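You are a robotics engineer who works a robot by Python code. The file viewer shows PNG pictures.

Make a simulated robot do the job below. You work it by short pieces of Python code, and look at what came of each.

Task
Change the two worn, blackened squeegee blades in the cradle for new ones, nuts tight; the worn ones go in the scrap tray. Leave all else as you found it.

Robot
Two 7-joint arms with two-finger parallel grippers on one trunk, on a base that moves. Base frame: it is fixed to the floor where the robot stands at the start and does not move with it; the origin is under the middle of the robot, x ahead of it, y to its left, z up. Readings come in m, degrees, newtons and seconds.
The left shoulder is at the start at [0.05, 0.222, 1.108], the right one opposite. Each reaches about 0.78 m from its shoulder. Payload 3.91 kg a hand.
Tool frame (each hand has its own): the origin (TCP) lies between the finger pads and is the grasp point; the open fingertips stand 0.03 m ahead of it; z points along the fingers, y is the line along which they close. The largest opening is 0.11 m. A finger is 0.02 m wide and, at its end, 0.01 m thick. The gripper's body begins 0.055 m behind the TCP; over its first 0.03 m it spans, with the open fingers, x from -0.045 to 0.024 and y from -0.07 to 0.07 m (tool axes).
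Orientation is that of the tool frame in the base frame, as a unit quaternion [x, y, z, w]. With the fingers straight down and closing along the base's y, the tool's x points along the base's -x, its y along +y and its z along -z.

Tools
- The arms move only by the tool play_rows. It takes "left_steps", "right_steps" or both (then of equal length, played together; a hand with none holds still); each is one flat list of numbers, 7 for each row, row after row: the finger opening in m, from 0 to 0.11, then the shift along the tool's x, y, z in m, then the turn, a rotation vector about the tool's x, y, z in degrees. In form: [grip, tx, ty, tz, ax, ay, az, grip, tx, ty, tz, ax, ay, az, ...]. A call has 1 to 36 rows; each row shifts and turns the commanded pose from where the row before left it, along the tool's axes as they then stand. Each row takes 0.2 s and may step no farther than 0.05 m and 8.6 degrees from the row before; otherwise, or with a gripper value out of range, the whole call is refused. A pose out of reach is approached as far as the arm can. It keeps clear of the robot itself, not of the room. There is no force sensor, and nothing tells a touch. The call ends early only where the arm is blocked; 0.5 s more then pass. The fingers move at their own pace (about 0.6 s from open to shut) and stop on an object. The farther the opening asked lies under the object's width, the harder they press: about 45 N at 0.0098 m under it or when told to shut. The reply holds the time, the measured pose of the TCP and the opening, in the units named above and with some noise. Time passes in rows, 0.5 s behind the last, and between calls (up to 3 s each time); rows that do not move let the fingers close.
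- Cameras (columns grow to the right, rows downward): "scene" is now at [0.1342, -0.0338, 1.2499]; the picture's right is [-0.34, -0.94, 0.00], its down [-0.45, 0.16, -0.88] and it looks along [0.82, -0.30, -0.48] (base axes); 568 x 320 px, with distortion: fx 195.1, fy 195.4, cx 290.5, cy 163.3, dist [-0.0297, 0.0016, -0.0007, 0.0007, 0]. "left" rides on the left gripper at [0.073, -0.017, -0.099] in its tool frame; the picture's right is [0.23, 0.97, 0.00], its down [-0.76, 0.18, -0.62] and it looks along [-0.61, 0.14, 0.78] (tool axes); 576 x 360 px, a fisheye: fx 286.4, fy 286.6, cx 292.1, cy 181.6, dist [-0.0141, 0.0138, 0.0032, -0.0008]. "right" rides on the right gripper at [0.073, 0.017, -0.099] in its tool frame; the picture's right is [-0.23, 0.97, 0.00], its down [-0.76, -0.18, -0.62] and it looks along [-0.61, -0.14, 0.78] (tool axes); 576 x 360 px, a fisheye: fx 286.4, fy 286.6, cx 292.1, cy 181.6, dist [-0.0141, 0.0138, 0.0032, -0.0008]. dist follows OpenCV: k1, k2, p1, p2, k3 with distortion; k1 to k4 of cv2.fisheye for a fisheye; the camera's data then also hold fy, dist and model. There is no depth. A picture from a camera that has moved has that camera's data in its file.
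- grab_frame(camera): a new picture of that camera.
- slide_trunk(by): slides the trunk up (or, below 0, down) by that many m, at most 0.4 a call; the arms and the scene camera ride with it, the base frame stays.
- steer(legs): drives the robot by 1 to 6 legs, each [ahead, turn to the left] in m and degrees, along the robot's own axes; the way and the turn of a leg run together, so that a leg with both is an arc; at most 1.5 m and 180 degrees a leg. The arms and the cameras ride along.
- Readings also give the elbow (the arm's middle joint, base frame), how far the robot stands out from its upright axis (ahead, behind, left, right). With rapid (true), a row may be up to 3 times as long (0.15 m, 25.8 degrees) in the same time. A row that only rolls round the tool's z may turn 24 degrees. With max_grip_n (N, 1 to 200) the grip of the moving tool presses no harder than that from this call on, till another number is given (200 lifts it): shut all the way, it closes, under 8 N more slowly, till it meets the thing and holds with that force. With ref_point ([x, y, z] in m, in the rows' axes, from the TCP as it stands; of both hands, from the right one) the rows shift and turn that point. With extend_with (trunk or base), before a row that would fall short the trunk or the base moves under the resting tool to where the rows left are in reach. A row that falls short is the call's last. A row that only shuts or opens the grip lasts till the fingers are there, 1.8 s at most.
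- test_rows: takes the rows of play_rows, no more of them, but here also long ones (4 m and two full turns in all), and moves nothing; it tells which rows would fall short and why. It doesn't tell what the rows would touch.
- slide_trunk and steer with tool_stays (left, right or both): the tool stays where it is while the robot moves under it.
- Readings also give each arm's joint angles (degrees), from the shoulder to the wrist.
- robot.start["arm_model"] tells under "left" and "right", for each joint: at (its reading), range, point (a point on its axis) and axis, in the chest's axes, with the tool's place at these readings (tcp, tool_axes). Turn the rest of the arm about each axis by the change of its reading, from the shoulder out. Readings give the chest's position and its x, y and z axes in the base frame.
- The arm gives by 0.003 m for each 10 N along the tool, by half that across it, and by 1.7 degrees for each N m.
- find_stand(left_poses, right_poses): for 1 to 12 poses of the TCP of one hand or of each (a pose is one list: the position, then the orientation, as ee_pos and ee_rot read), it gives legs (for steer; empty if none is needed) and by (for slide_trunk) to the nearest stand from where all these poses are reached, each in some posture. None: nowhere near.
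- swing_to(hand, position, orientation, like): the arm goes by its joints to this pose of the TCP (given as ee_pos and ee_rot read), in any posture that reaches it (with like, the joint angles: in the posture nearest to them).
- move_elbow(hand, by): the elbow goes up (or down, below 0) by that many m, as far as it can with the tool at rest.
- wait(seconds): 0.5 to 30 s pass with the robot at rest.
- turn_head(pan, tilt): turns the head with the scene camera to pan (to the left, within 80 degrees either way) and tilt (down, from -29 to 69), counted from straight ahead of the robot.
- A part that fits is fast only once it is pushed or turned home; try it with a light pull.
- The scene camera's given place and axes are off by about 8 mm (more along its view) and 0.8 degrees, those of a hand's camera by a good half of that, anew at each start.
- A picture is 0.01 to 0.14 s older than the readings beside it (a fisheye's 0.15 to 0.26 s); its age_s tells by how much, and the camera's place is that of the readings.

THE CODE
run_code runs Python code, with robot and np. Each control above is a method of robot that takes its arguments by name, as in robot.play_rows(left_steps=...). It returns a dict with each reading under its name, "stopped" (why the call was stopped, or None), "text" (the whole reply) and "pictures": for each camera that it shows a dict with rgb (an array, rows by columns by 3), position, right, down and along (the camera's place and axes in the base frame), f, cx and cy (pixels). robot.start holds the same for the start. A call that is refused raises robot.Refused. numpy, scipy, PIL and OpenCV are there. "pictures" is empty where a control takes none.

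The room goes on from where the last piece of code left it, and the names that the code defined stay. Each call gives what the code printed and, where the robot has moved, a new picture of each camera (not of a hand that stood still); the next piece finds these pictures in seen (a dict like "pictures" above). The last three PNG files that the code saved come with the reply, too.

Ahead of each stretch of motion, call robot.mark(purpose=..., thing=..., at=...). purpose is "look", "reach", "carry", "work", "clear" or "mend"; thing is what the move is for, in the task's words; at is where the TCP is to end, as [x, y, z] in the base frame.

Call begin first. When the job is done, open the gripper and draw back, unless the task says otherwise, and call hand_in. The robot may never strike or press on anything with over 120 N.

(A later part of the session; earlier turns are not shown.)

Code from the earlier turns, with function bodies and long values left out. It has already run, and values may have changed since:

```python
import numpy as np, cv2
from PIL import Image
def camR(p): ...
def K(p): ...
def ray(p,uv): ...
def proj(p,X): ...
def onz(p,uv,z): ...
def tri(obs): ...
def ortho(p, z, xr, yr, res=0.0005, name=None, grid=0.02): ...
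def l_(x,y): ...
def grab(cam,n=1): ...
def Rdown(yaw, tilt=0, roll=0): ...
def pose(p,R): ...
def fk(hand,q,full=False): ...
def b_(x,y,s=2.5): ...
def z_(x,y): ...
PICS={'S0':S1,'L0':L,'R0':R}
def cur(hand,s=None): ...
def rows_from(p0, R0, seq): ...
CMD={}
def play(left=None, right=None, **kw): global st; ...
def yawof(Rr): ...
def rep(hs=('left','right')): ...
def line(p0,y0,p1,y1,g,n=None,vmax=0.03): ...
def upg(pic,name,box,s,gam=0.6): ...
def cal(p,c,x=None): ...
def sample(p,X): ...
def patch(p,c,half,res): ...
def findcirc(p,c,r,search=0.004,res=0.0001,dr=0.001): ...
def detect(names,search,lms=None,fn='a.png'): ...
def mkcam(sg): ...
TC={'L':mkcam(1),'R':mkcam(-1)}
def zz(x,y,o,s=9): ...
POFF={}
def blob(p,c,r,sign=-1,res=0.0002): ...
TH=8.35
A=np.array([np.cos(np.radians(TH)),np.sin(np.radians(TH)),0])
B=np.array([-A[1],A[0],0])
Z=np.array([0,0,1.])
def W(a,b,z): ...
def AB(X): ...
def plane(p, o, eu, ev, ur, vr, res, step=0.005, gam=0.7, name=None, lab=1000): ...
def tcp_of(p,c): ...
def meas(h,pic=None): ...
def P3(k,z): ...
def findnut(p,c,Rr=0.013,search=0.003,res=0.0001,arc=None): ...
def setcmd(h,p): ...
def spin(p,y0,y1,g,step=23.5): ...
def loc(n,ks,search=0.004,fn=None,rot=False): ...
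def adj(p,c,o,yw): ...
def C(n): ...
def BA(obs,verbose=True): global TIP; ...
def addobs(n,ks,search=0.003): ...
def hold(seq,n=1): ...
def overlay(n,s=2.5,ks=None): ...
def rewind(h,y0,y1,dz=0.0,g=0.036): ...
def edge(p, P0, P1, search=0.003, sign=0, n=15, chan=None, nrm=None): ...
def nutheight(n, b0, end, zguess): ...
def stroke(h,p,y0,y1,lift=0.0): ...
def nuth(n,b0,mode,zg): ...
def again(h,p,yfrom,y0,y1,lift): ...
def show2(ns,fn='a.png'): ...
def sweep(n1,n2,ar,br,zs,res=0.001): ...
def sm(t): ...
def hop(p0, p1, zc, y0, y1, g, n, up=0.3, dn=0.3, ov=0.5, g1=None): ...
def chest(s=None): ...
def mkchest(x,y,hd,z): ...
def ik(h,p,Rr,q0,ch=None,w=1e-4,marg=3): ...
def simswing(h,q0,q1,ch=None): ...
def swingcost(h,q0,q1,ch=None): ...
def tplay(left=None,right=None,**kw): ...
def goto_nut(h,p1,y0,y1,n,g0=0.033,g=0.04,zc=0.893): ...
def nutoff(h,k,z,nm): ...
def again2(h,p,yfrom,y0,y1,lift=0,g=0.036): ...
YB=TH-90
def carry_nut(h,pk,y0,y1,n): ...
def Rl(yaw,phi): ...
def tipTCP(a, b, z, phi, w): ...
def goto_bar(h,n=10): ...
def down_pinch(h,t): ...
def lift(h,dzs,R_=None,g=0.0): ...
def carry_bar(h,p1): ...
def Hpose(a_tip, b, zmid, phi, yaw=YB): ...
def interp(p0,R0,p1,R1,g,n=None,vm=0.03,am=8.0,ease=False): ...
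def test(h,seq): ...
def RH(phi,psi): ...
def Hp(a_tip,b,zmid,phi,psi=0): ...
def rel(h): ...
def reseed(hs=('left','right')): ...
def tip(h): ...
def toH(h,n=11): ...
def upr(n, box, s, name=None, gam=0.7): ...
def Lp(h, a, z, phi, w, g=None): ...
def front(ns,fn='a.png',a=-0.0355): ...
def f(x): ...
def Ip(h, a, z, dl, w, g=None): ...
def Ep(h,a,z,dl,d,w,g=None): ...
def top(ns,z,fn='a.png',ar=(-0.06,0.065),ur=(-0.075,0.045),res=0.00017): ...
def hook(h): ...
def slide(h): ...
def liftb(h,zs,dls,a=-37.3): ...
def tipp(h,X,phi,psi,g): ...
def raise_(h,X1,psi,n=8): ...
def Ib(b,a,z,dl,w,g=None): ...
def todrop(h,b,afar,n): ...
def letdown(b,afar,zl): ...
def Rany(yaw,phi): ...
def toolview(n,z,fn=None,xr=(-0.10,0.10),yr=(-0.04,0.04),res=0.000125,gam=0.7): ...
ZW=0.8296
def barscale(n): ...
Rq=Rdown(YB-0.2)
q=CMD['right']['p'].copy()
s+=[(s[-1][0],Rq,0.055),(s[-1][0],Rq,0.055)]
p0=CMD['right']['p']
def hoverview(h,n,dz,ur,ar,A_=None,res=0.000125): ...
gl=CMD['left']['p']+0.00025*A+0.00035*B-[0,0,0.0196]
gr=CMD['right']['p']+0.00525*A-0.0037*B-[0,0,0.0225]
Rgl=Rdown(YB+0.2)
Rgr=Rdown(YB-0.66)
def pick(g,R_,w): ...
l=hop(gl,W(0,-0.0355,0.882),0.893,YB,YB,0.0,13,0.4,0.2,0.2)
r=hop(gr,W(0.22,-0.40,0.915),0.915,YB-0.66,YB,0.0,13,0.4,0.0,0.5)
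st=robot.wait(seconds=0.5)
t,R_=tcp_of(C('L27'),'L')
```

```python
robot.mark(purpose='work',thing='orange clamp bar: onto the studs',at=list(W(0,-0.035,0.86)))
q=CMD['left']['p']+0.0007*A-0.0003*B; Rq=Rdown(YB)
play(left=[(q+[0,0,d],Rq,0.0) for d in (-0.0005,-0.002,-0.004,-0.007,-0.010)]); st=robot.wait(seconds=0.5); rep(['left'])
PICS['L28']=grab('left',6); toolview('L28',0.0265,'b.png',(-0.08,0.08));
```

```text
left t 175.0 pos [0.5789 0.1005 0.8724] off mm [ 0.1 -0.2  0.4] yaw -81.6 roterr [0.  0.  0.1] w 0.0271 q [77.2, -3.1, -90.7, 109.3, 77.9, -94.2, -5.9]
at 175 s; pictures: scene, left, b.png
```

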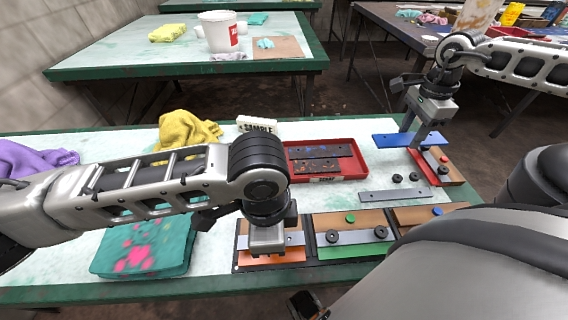

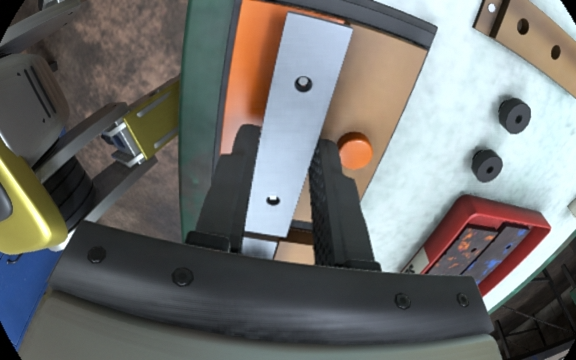

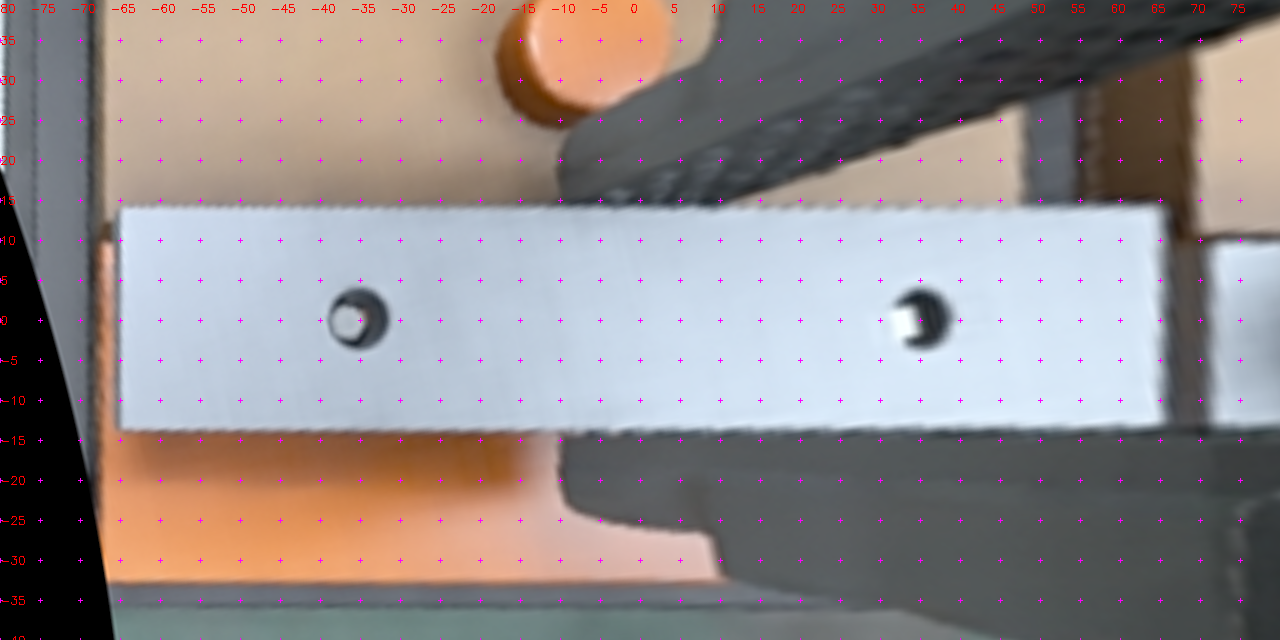

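```python
q=CMD['left']['p'].copy()
s=[(q+[0,0,d],Rq,0.0) for d in (-0.004,-0.008,-0.011,-0.013)]; s+=[(s[-1][0],Rq,0.033),(s[-1][0],Rq,0.033)]
play(left=s); rep(['left'])
PICS['L29']=grab('left',6); print(barscale('L29'),POFF['L29'])
plane(C('L29'),W(0,-0.035,0.8315),-B,A,(-0.085,0.095),(-0.045,0.065),0.000125,0.005,name='a.png');
```

```text
left t 176.5 pos [0.5799 0.1007 0.859 ] off mm [1.1 0.  0. ] yaw -81.4 roterr [-0.1 -0.1  0.2] w 0.0331 q [76.1, -3.0, -92.3, 108.8, 76.3, -93.0, -6.1]
0.1301511904761905 [0.     0.     0.0069]
at 177 s; pictures: scene, left, a.png
```

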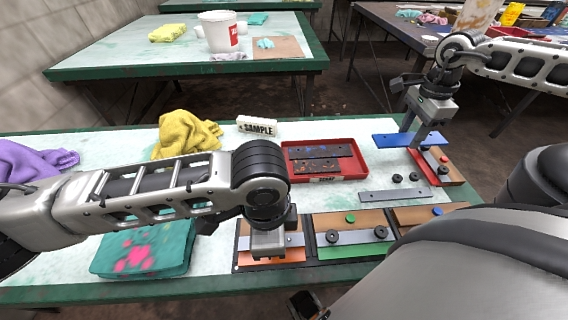

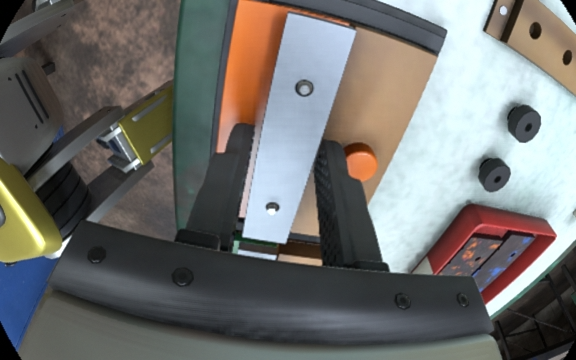

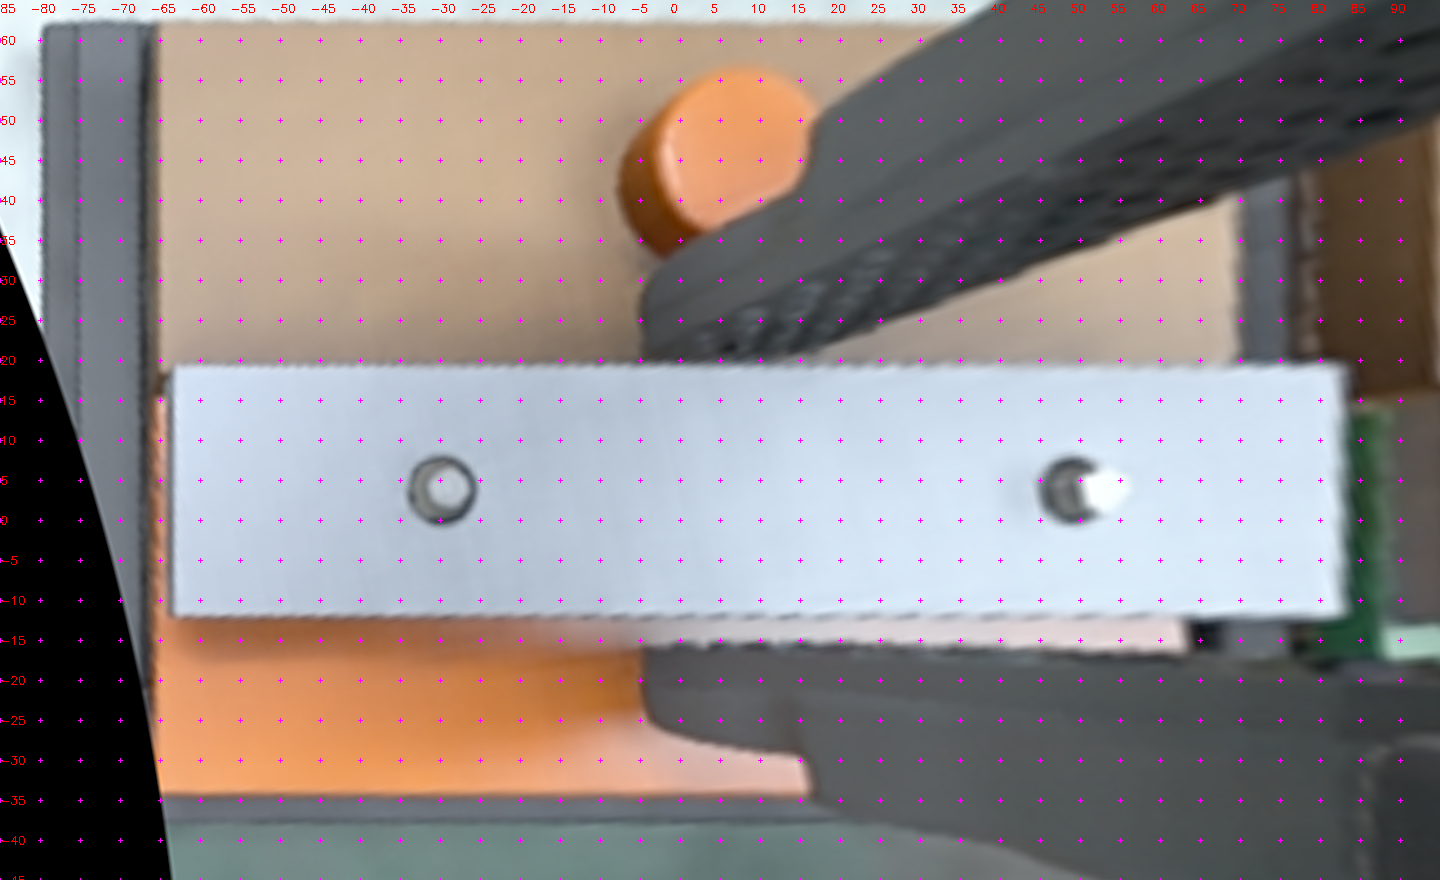

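```python
st=robot.wait(seconds=0.5); rep(['left'])
PICS['L30']=grab('left',8); POFF['L30']=np.zeros(3); t,R_=tcp_of(C('L30'),'L'); print(AB(t)*1000,AB(C('L30')['position'])*1000)
plane(C('L30'),W(0,-0.035,0.8315),-B,A,(-0.085,0.095),(-0.045,0.065),0.000125,0.005,name='a.png');
toolview('L30',0.0225,'b.png',(-0.08,0.08));
```

```text
left t 177.1 pos [0.58   0.1007 0.859 ] off mm [1.2 0.  0. ] yaw -81.4 roterr [ 0.  -0.2  0.2] w 0.0332 q [76.1, -2.9, -92.3, 108.9, 76.2, -93.0, -6.1]
[  1.5831 -35.8331 859.5461] [-12.6322  38.6495 954.4435]
at 177 s; pictures: scene, a.png, b.png
```

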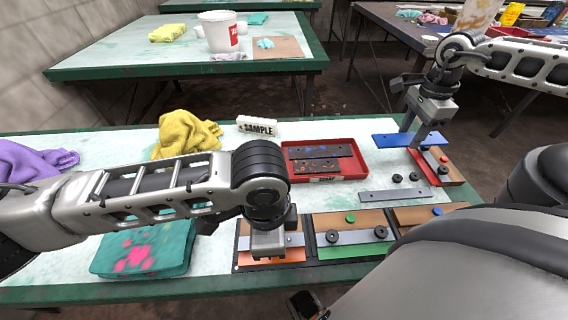

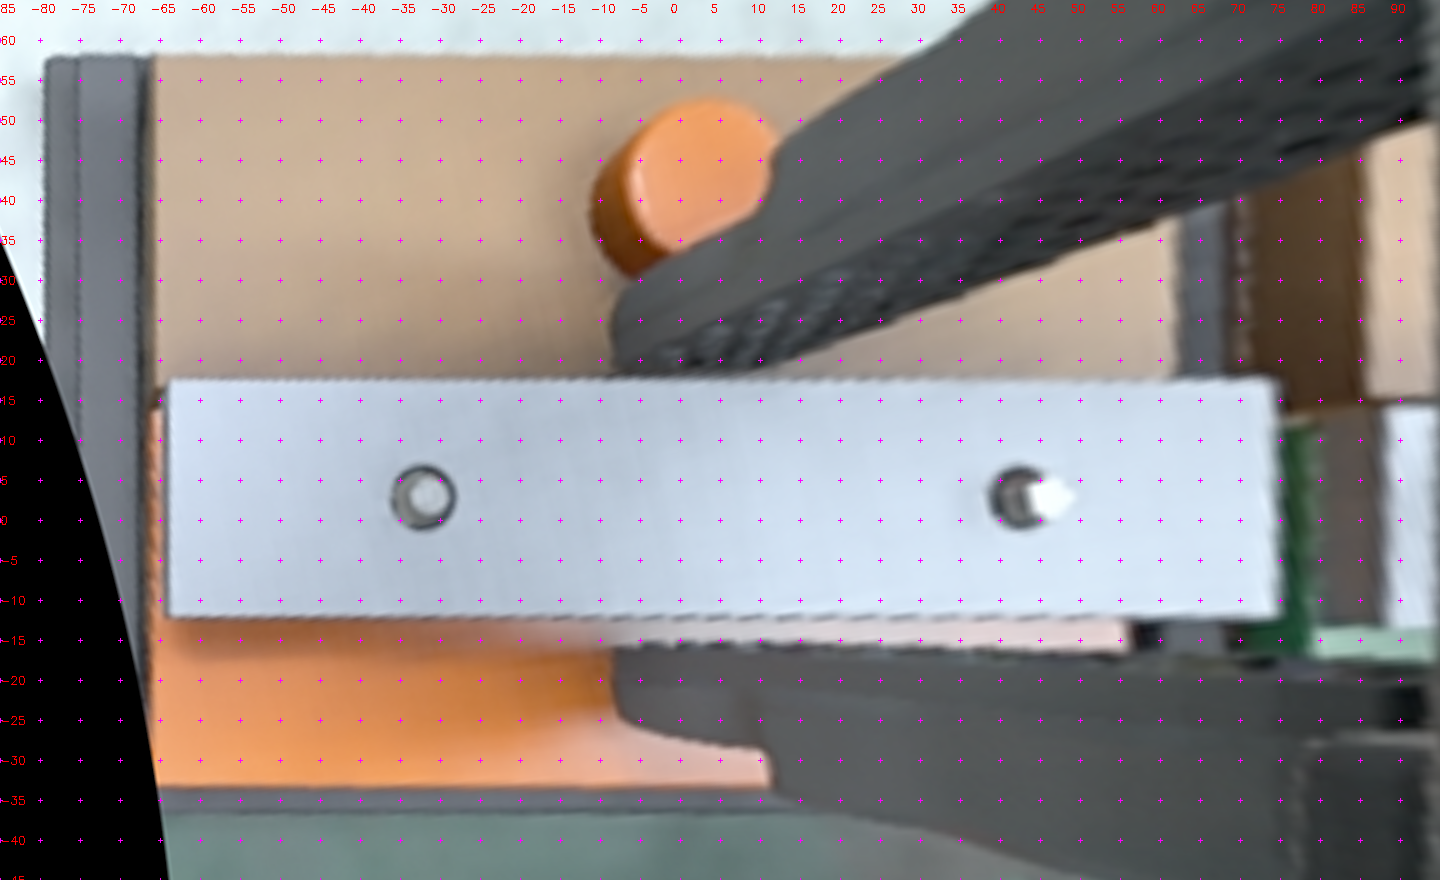

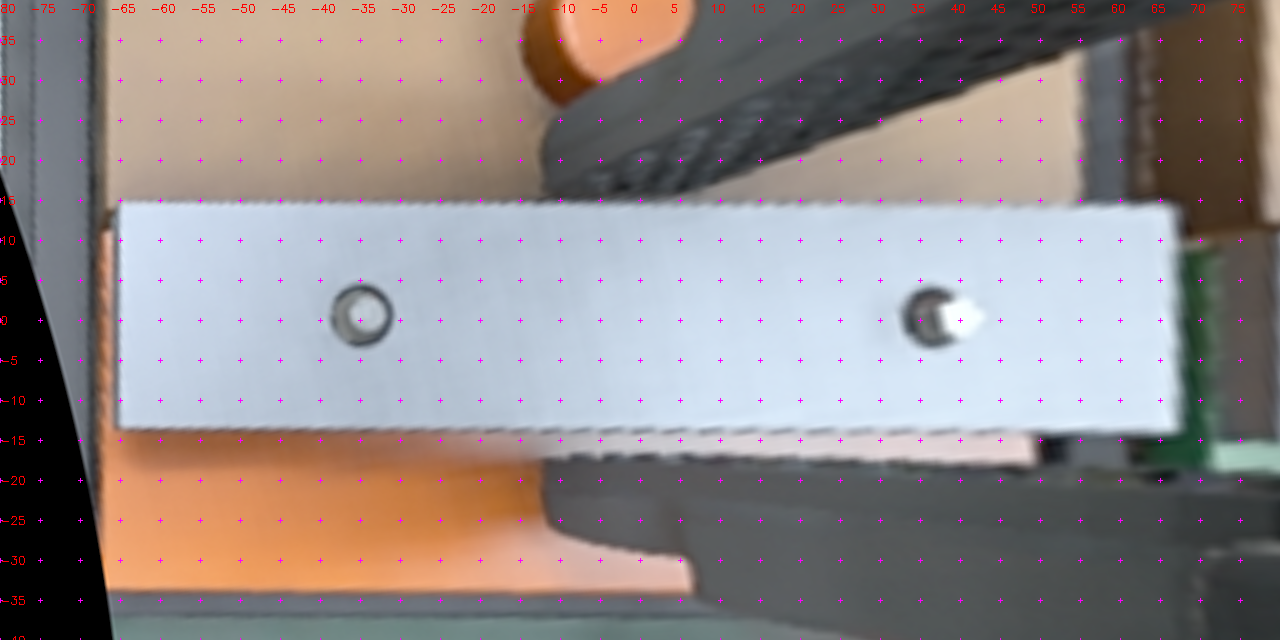

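```python
robot.mark(purpose='mend',thing='orange clamp bar: centre it on the studs and seat it',at=list(CMD['left']['p']))
q=CMD['left']['p'].copy(); up6=q+[0,0,0.0065]
s=[(up6,Rq,0.033),(up6,Rq,0.033),(up6,Rq,0.0),(up6+0.0011*B+[0,0,0.001],Rq,0.0),(up6+0.0011*B+[0,0,0.001],Rq,0.0)]
play(left=s); st=robot.wait(seconds=0.5); rep(['left'])
PICS['L31']=grab('left',8); toolview('L31',0.0265,'a.png',(-0.05,0.05),(-0.016,0.016),0.00007);
```

```text
left t 179.3 pos [0.5797 0.1031 0.867 ] off mm [1.1 1.3 0.5] yaw -81.6 roterr [ 0.1 -0.1  0.1] w 0.0274 q [76.8, -2.8, -91.3, 109.3, 77.2, -93.8, -6.1]
at 179 s; pictures: scene, left, a.png
```

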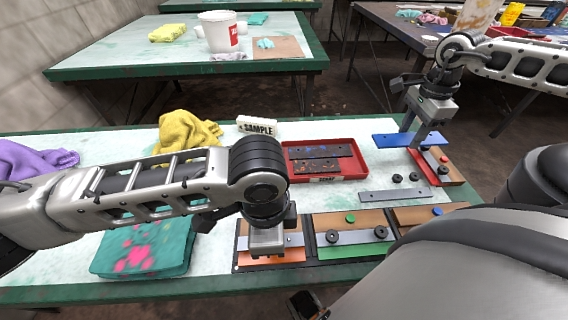

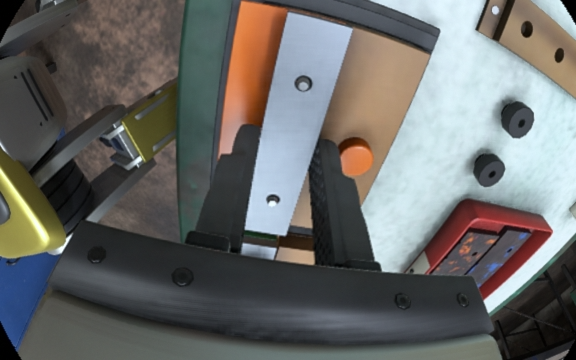

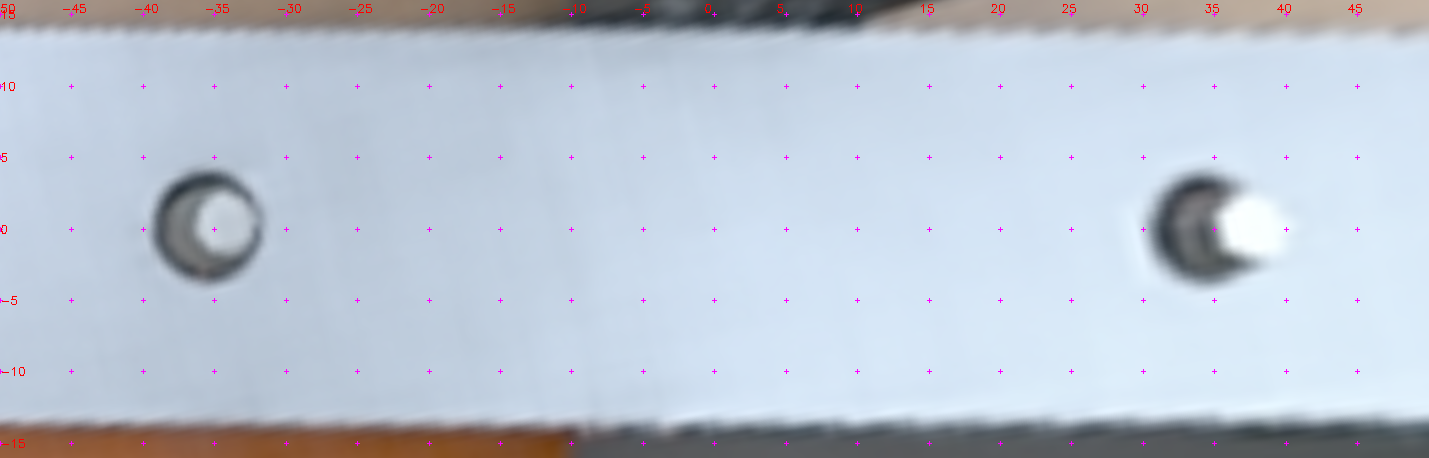

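```python
q=CMD['left']['p']-0.00015*A
play(left=[(q+[0,0,d],Rq,0.0) for d in (-0.0015,-0.0035,-0.006,-0.0075)]); st=robot.wait(seconds=0.5); rep(['left'])
PICS['L32']=grab('left',8); toolview('L32',0.0265,'a.png',(-0.05,0.05),(-0.016,0.016),0.00007);
```

```text
left t 180.9 pos [0.5782 0.1028 0.8656] off mm [-0.3  1.1  6.6] yaw -81.6 roterr [ 0.1 -0.6  0.1] w 0.0274 q [76.6, -2.7, -91.5, 109.4, 76.7, -93.6, -6.0]
at 181 s; pictures: scene, a.png
```

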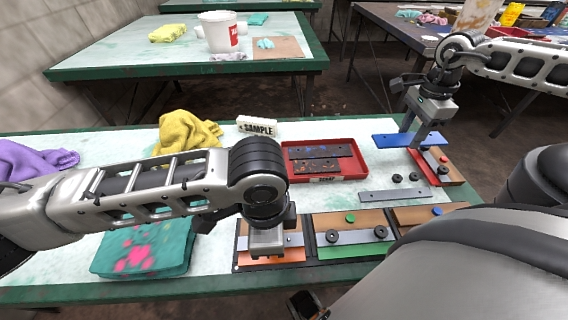

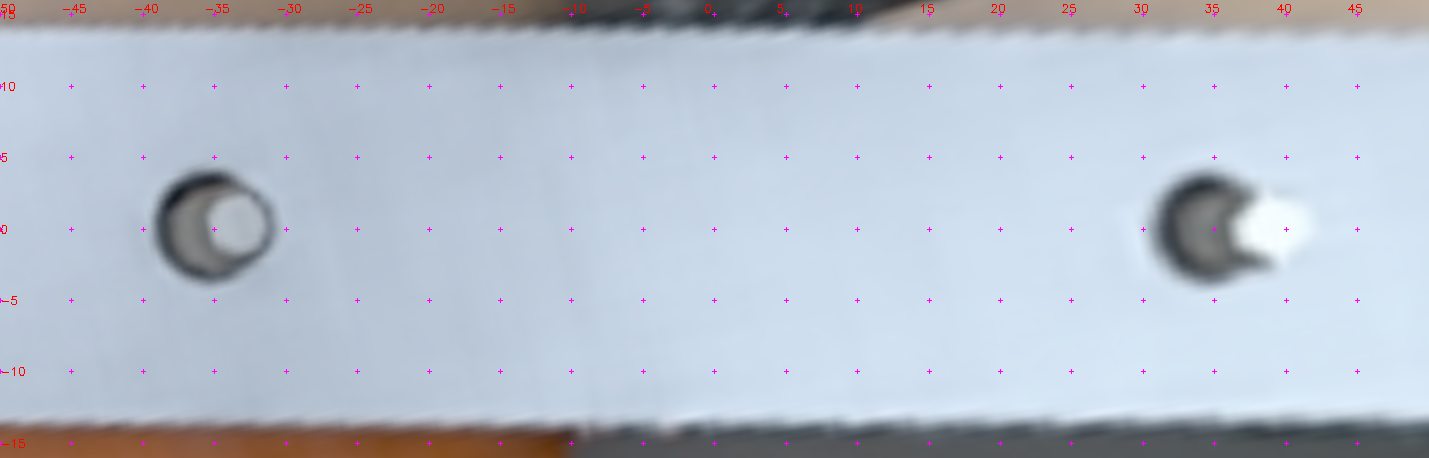

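```python
def studs_in_bar(n,half=0.035):
    t=cal(TC[n[0]],n[0]); t['rgb']=PICS[n]['rgb']
    return plane(t,np.array([0,0,0.0265]),np.array([-1.,0,0]),np.array([0,1.,0]),(-0.05,0.05),(-0.008,0.008),0.00007,0.005,0.9)
q=CMD['left']['p']+[0,0,0.0048]-0.0003*A
s=[(q+[0,0,0.002],Rq,0.0),(q,Rq,0.0)]
for k in range(12):
    rr=0.0003+0.0005*k/11; th=k*np.pi/3+np.pi; s.append((q+rr*(np.cos(th)*A+np.sin(th)*B),Rq,0.0))
s.append((q,Rq,0.0))
play(left=s); st=robot.wait(seconds=0.5); rep(['left'])
PICS['L33']=grab('left',8)
Image.fromarray(np.vstack([studs_in_bar(n) for n in ['L31','L32','L33']])).save('a.png')
```

```text
left t 184.9 pos [0.5794 0.1034 0.8633] off mm [ 1.2  1.7 -0.5] yaw -81.6 roterr [ 0.1 -0.2  0. ] w 0.0274 q [76.4, -2.6, -91.7, 109.1, 76.7, -93.5, -6.3]
at 185 s; pictures: scene, a.png
```

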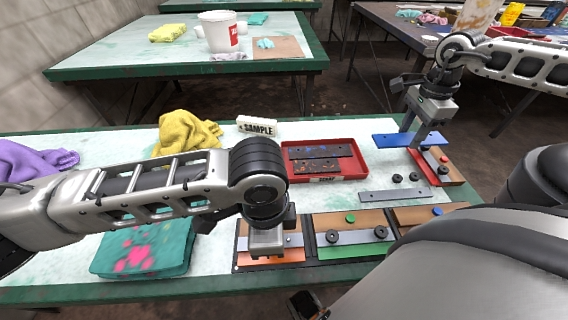

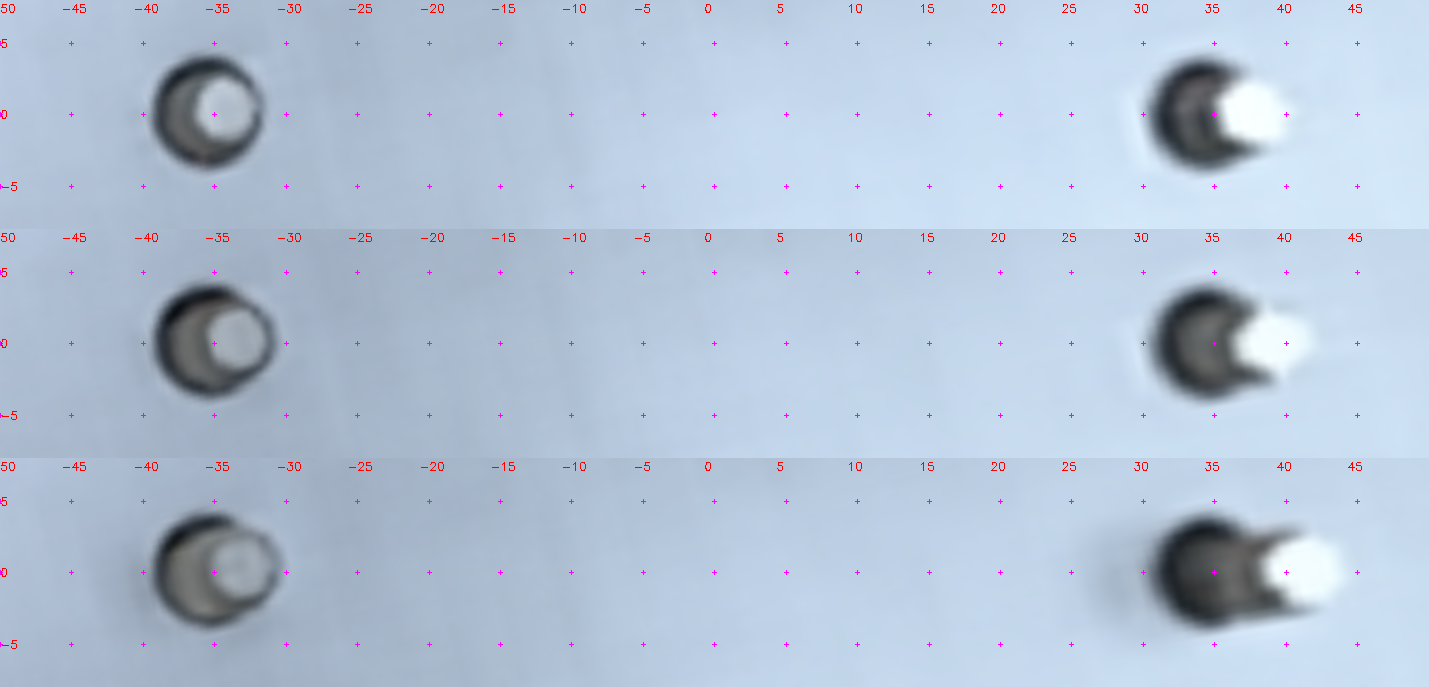

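```python
q=CMD['left']['p'].copy()
s=[(q+[0,0,d],Rq,0.0) for d in (-0.002,-0.004,-0.0052)]; s+=[(s[-1][0],Rq,0.033),(s[-1][0],Rq,0.033)]
play(left=s); st=robot.wait(seconds=0.5); rep(['left'])
PICS['L34']=grab('left',8)
plane(C('L34'),W(0,-0.035,0.8315),-B,A,(-0.085,0.095),(-0.045,0.065),0.000125,0.005,name='a.png');
```

```text
left t 186.7 pos [0.5782 0.1026 0.8598] off mm [0.  0.9 1.2] yaw -81.6 roterr [ 0.2 -0.3  0. ] w 0.0332 q [76.0, -2.6, -92.2, 109.2, 76.2, -93.1, -6.2]
at 187 s; pictures: scene, left, a.png
```

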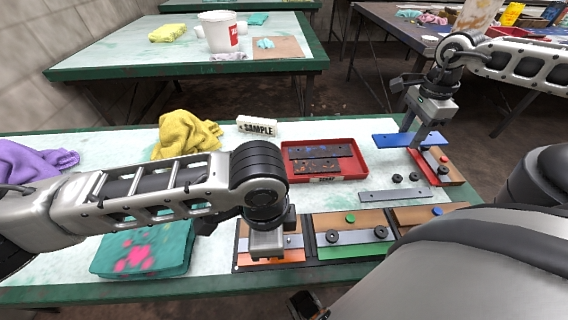

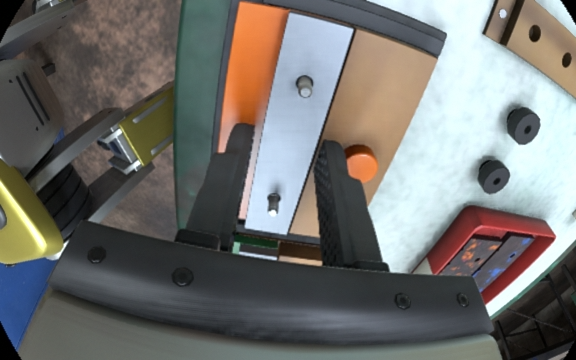

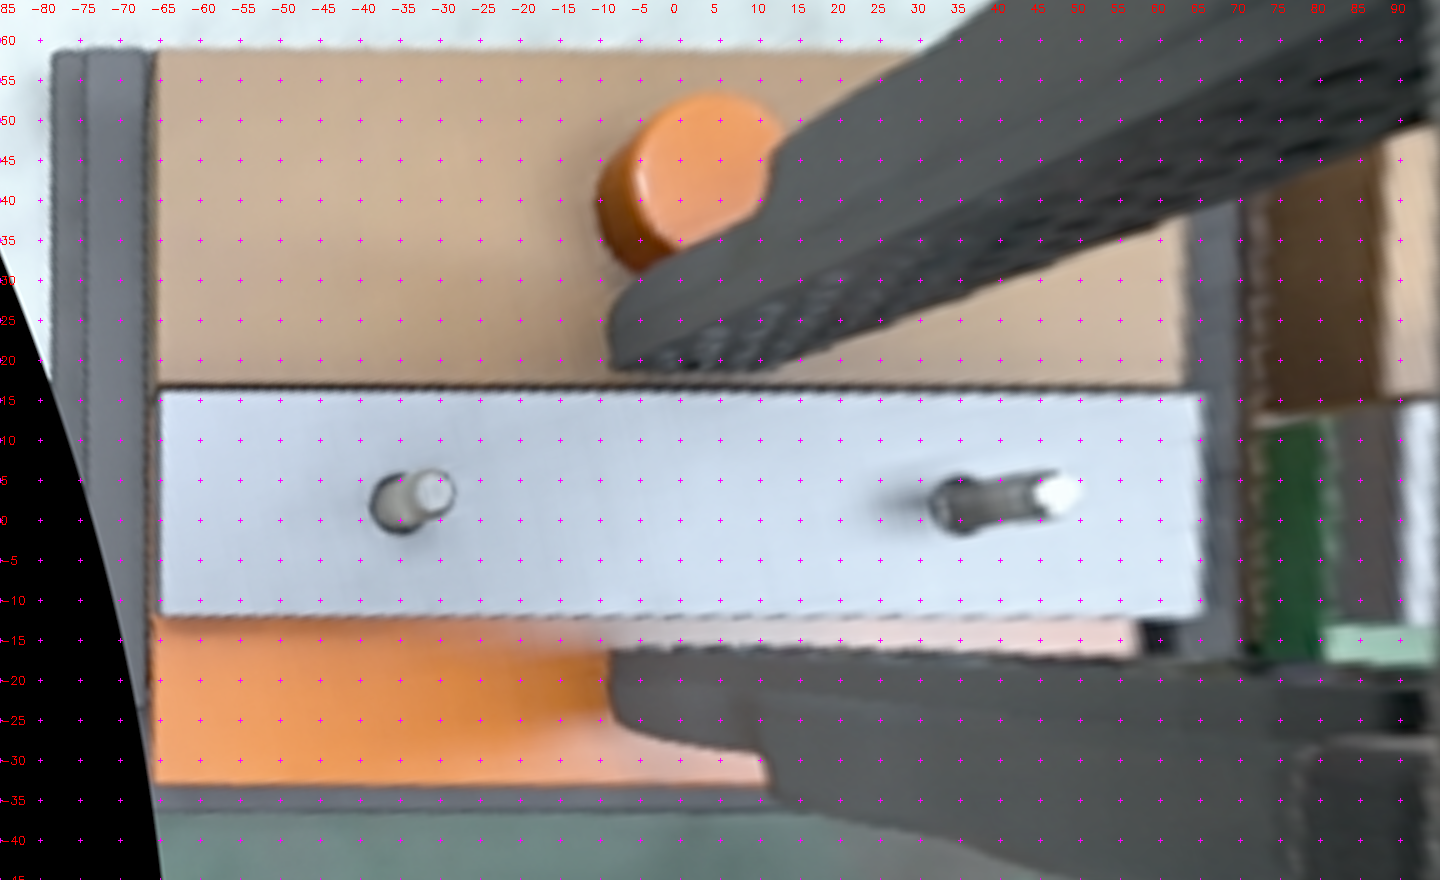

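```python
robot.mark(purpose='carry',thing='new blue blade to the blue squeegee; left hand to a nut',at=list(W(-0.011,-0.3975,0.883)))
p0=CMD['left']['p']; l=[(p0+[0,0,0.008],Rdown(YB),0.033),(p0+[0,0,0.022],Rdown(YB),0.036)]+hop(p0+[0,0,0.022],W(0.158,0.015,0.885),0.895,YB,TH,0.04,11,0.2,0.3,0.8)
r=hop(CMD['right']['p'],W(0.13,-0.40,0.905),0.915,YB,YB,0.0,13,0.0,0.5,1.0)
tplay(left=l,right=r); rep()
st=robot.steer(legs=[[-0.145,-36]],tool_stays='both'); print(st['text'])
st=robot.turn_head(pan=-14,tilt=50)
```

```text
left t 189.8 pos [0.728  0.1762 0.8866] off mm [1.  2.4 1.6] yaw 8.4 roterr [-0.2 -0.1  0. ] w 0.0401 q [78.0, -7.7, -81.5, 72.3, 75.5, -95.7, 50.5]
right t 189.8 pos [ 0.7594 -0.239   0.9057] off mm [-0.2  1.9  0.7] yaw -81.8 roterr [ 0.1  0.2 -0.2] w 0.0495 q [74.3, 123.0, -84.5, 129.6, -88.2, 78.8, -55.2]
time: 195.6
left_ee_pos: [0.7289, 0.1793, 0.8853]
left_ee_rot: [-0.074, 0.997, 0.001, 0.0]
left_gripper_width: 0.0401
left_joint angles: [76.4, 32.2, -74.5, 74.6, 76.6, -94.8, 48.1]
left_elbow: [0.4942, 0.3498, 1.057]
right_ee_pos: [0.7643, -0.235, 0.9053]
right_ee_rot: [0.653, 0.758, 0.001, -0.001]
right_gripper_width: 0.0495
right_joint angles: [82.3, 31.0, -79.1, 64.1, -98.9, 93.3, -65.7]
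right_elbow: [0.5154, -0.3747, 1.0822]
trunk travel left (down, up): [-0.355, 0.127]
robot x, y, heading: [0.1926, -0.0213, 0.7]
stands out: [0.626, 0.293, 0.435, 0.426]
chest position: [0.1942, -0.0204, 1.1127]
chest axes: [[0.9999, 0.0124, -0.0001], [-0.0124, 0.9999, 0.0001], [0.0001, -0.0001, 1.0]]
head pan, tilt: [-31.9, 47.9]
at 197 s; pictures: scene, right, left
```

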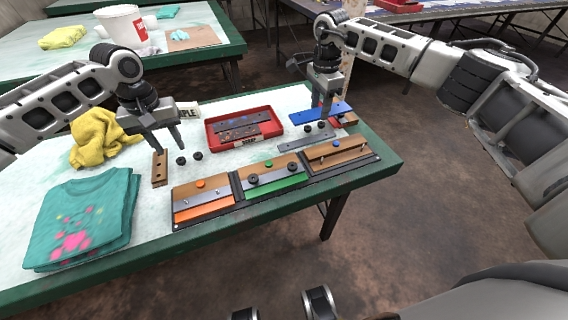

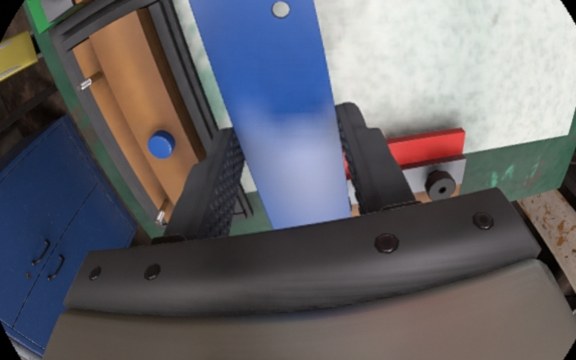

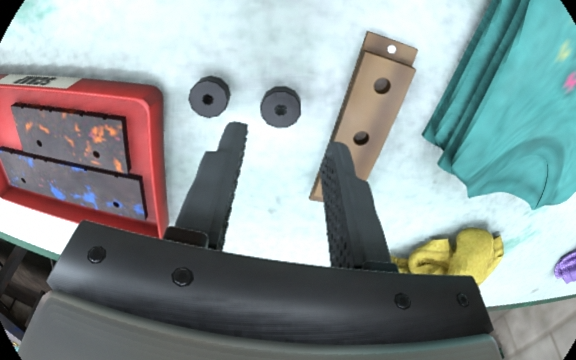

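```python
CH=mkchest(0.194,-0.0205,0.7,1.112)
reseed(); rep()
hov=W(-0.0105,-0.3975,0.883)
r=hop(CMD['right']['p'],hov,CMD['right']['p'][2],YB,YB,0.0,8,0.0,0.6,0.8)
tplay(right=r); st=robot.wait(seconds=0.5); rep(['right'])
PICS['R34']=grab('right',8); t,R_=tcp_of(C('R34'),'R'); print(AB(t)*1000,AB(C('R34')['position'])*1000,yawof(R_),R_.apply([0,0,1]))
plane(C('R34'),W(0,-0.4042,ZW),-B,A,(-0.08,0.10),(-0.055,0.075),0.000125,0.005,name='a.png');
toolview('R34',0.0255,'b.png',(-0.07,-0.045),(0.0,0.022),0.00004);
```

```text
left t 196.8 pos [0.7289 0.1792 0.8852] off mm [-0.3  0.1 -0.7] yaw 8.5 roterr [ 0.1 -0.  -0.1] w 0.0401 q [76.4, 32.2, -74.5, 74.6, 76.6, -94.8, 48.1]
right t 196.8 pos [ 0.7641 -0.2352  0.9052] off mm [-0.2  0.1 -0.2] yaw -81.5 roterr [ 0.2  0.1 -0.1] w 0.0495 q [82.3, 31.0, -79.1, 64.1, -98.9, 93.3, -65.7]
right t 199.4 pos [ 0.6195 -0.2586  0.8828] off mm [-0.7  0.2 -0.2] yaw -81.5 roterr [0.2 0.  0.2] w 0.0495 q [74.5, 55.8, -78.3, 108.5, -98.5, 91.6, -46.2]
[ -11.4599 -395.689   883.4826] [   5.5051 -330.6239  979.9886] -81.61090579352536 [-0.0002  0.0003 -1.    ]
at 199 s; pictures: scene, right, a.png, b.png
```

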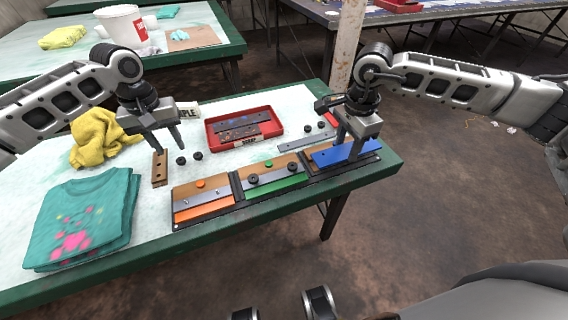

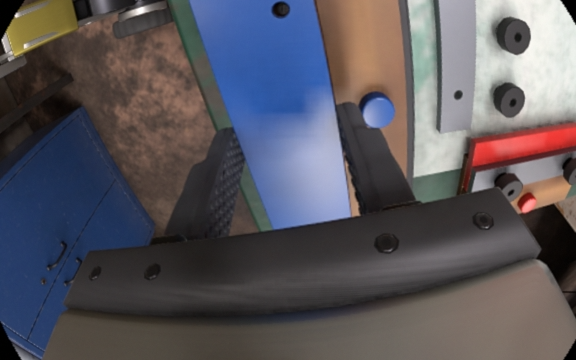

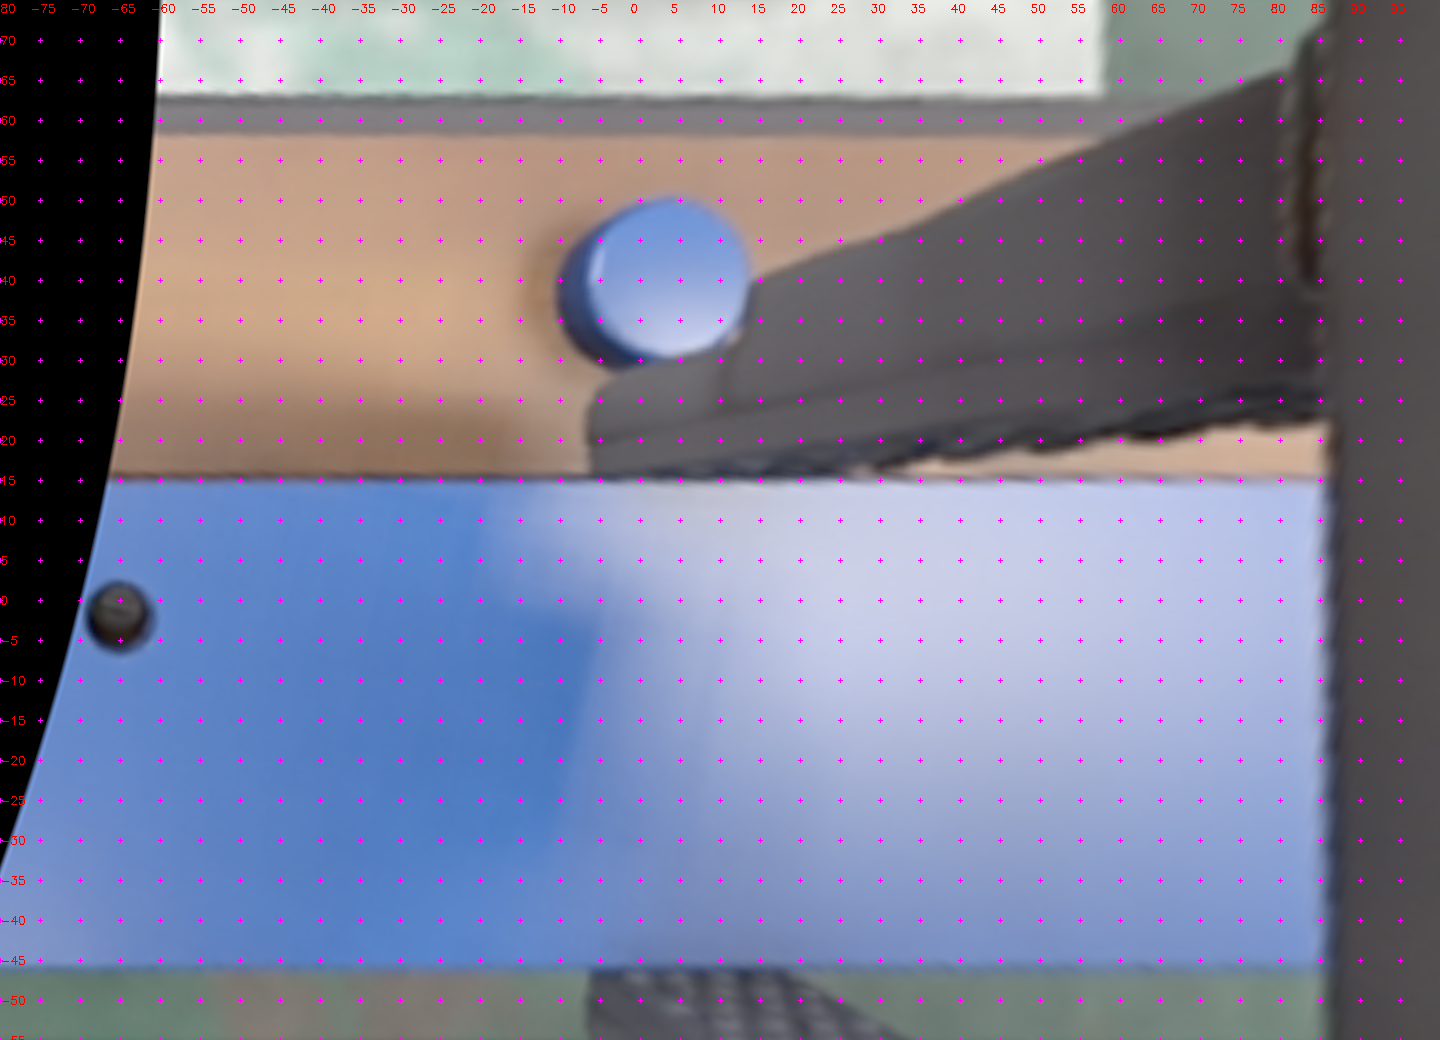

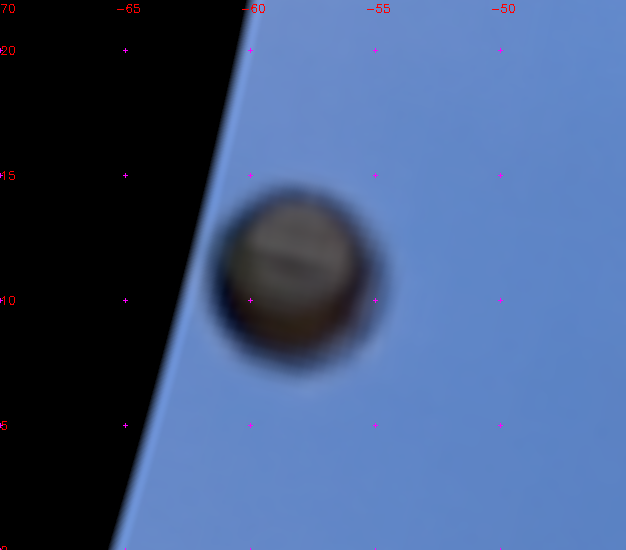

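```python
pb=W(-0.0105+0.00055,-0.3975-0.0007,0.883)
robot.mark(purpose='carry',thing='new blue squeegee blade',at=list(pb+[0,0,-0.023]))
play(right=[(pb+[0,0,d],Rdown(YB),0.0) for d in (-0.0005,-0.002,-0.004,-0.007,-0.010)])
st=robot.wait(seconds=0.5); rep(['right'])
PICS['R35']=grab('right',6)
im=toolview('R35',0.0255,'/tmp/r35.png')
from PIL import Image
Image.fromarray(PICS['R35']['rgb']).resize((1152,720),Image.LANCZOS).save('/tmp/r35full.png')
```

```text
right t 201.0 pos [ 0.6225 -0.2587  0.8767] off mm [1.6 0.7 3.7] yaw -81.4 roterr [ 0.  -0.2  0.2] w 0.0495 q [73.9, 55.5, -78.6, 107.8, -99.3, 90.8, -46.7]
at 201 s; pictures: scene, right, r35.png, r35full.png
```

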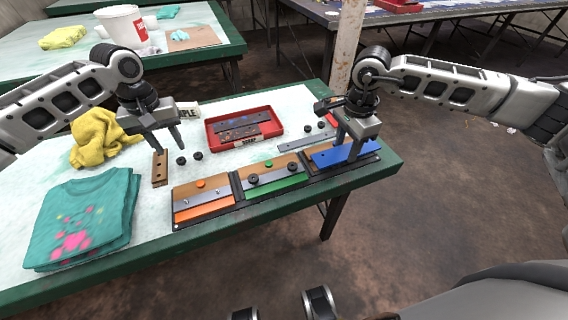

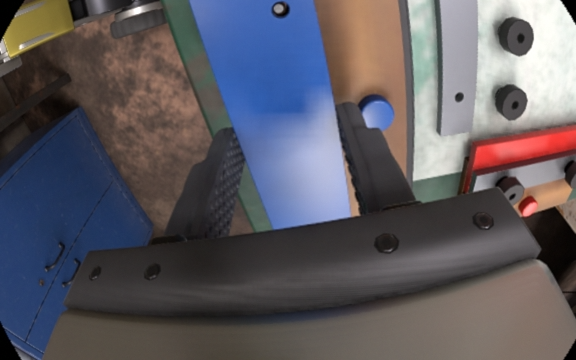

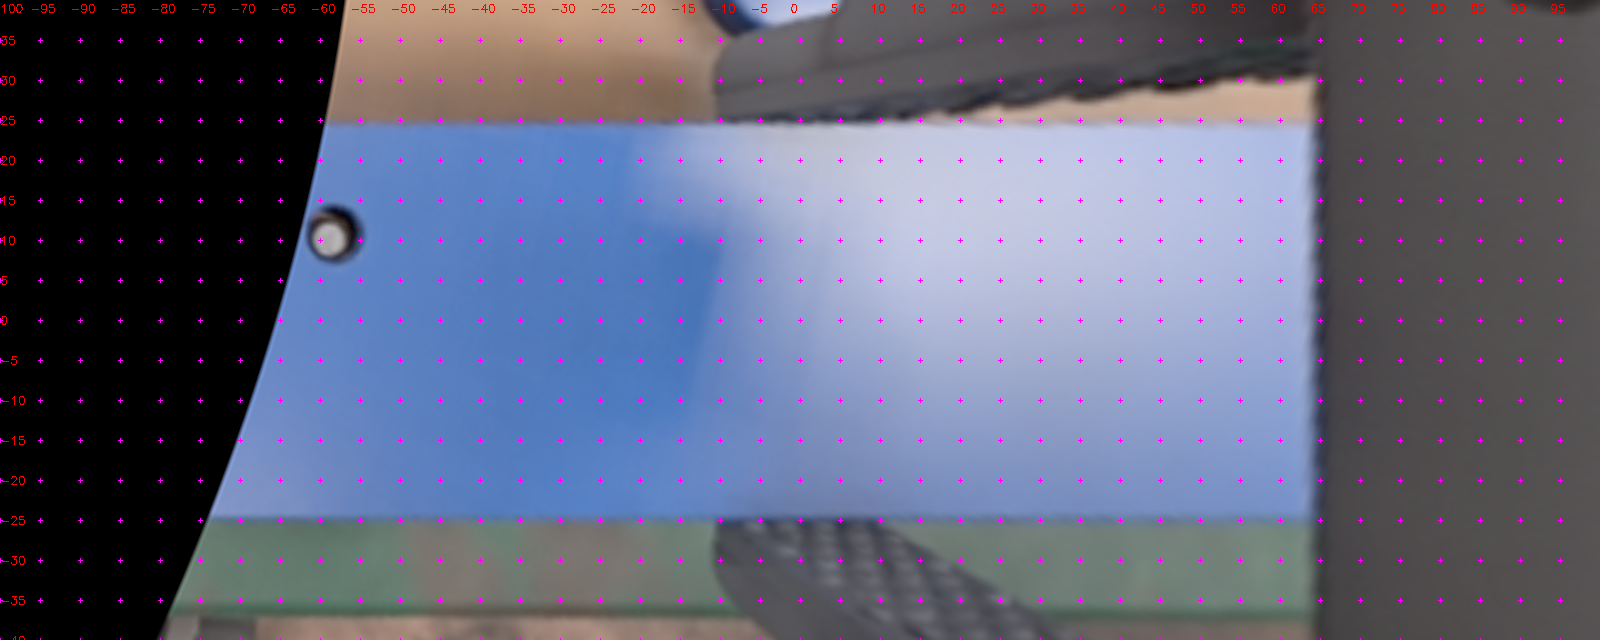

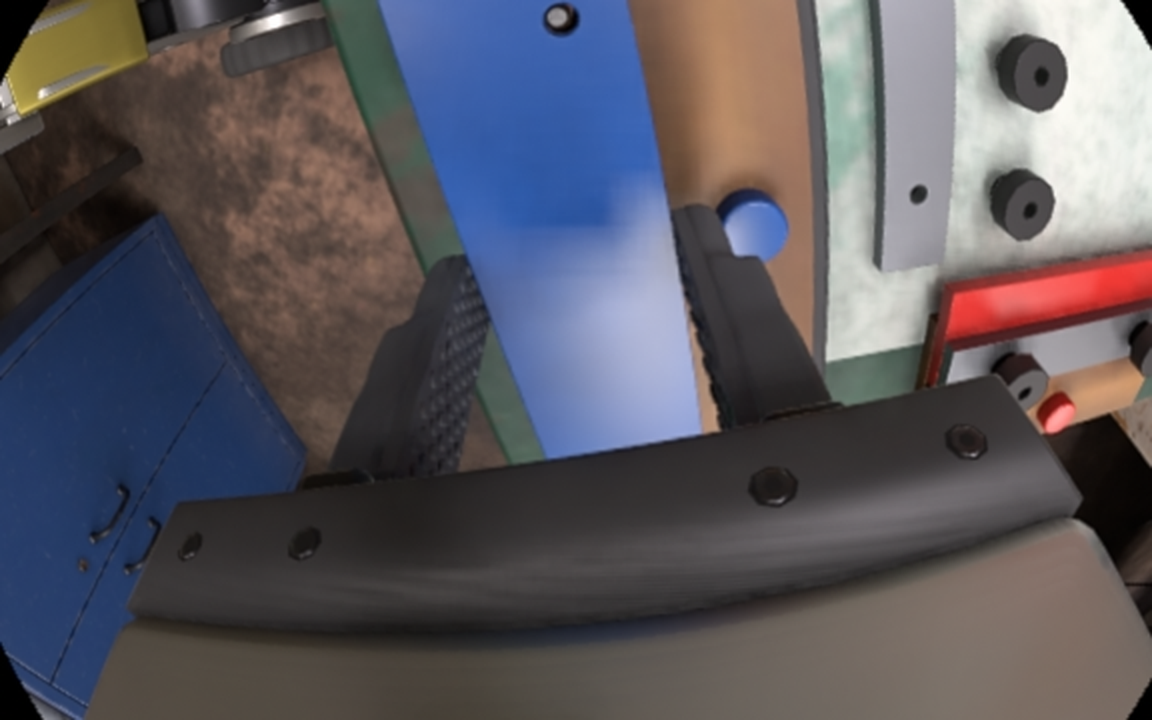

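```python
robot.mark(purpose='carry',thing='new blue squeegee blade',at=list(pb+[0,0,-0.023]))
pb2=pb-0.0006*A+0.0002*B
play(right=[(pb+[0,0,-0.0075],Rdown(YB),0.0),(pb2+[0,0,-0.0072],Rdown(YB),0.0)])
st=robot.wait(seconds=0.5); rep(['right'])
PICS['R36']=grab('right',8)
toolview('R36',0.0255,'/tmp/r36.png',xr=(-0.07,-0.04),yr=(-0.002,0.028),res=0.00004,gam=0.9)
toolview('R35',0.0255,'/tmp/r35.png',xr=(-0.07,-0.04),yr=(-0.002,0.028),res=0.00004,gam=0.9)
for n in ['R34','R35','R36']:
    t,R_=tcp_of(C(n),'R'); print(n,AB(t)*1000,yawof(R_))
```

```text
right t 202.1 pos [ 0.6205 -0.259   0.876 ] off mm [0.2 0.3 0.2] yaw -81.2 roterr [-0.3 -0.2  0.4] w 0.0495 q [73.9, 55.5, -78.7, 108.1, -99.5, 91.0, -46.5]
R34 [ -11.4599 -395.689   883.4826] -81.61090579352536
R35 [ -10.2101 -399.1401  877.8278] -81.28291740937728
R36 [  -9.9578 -397.9843  878.0047] -81.20239785764687
at 202 s; pictures: scene, r36.png, r35.png
```

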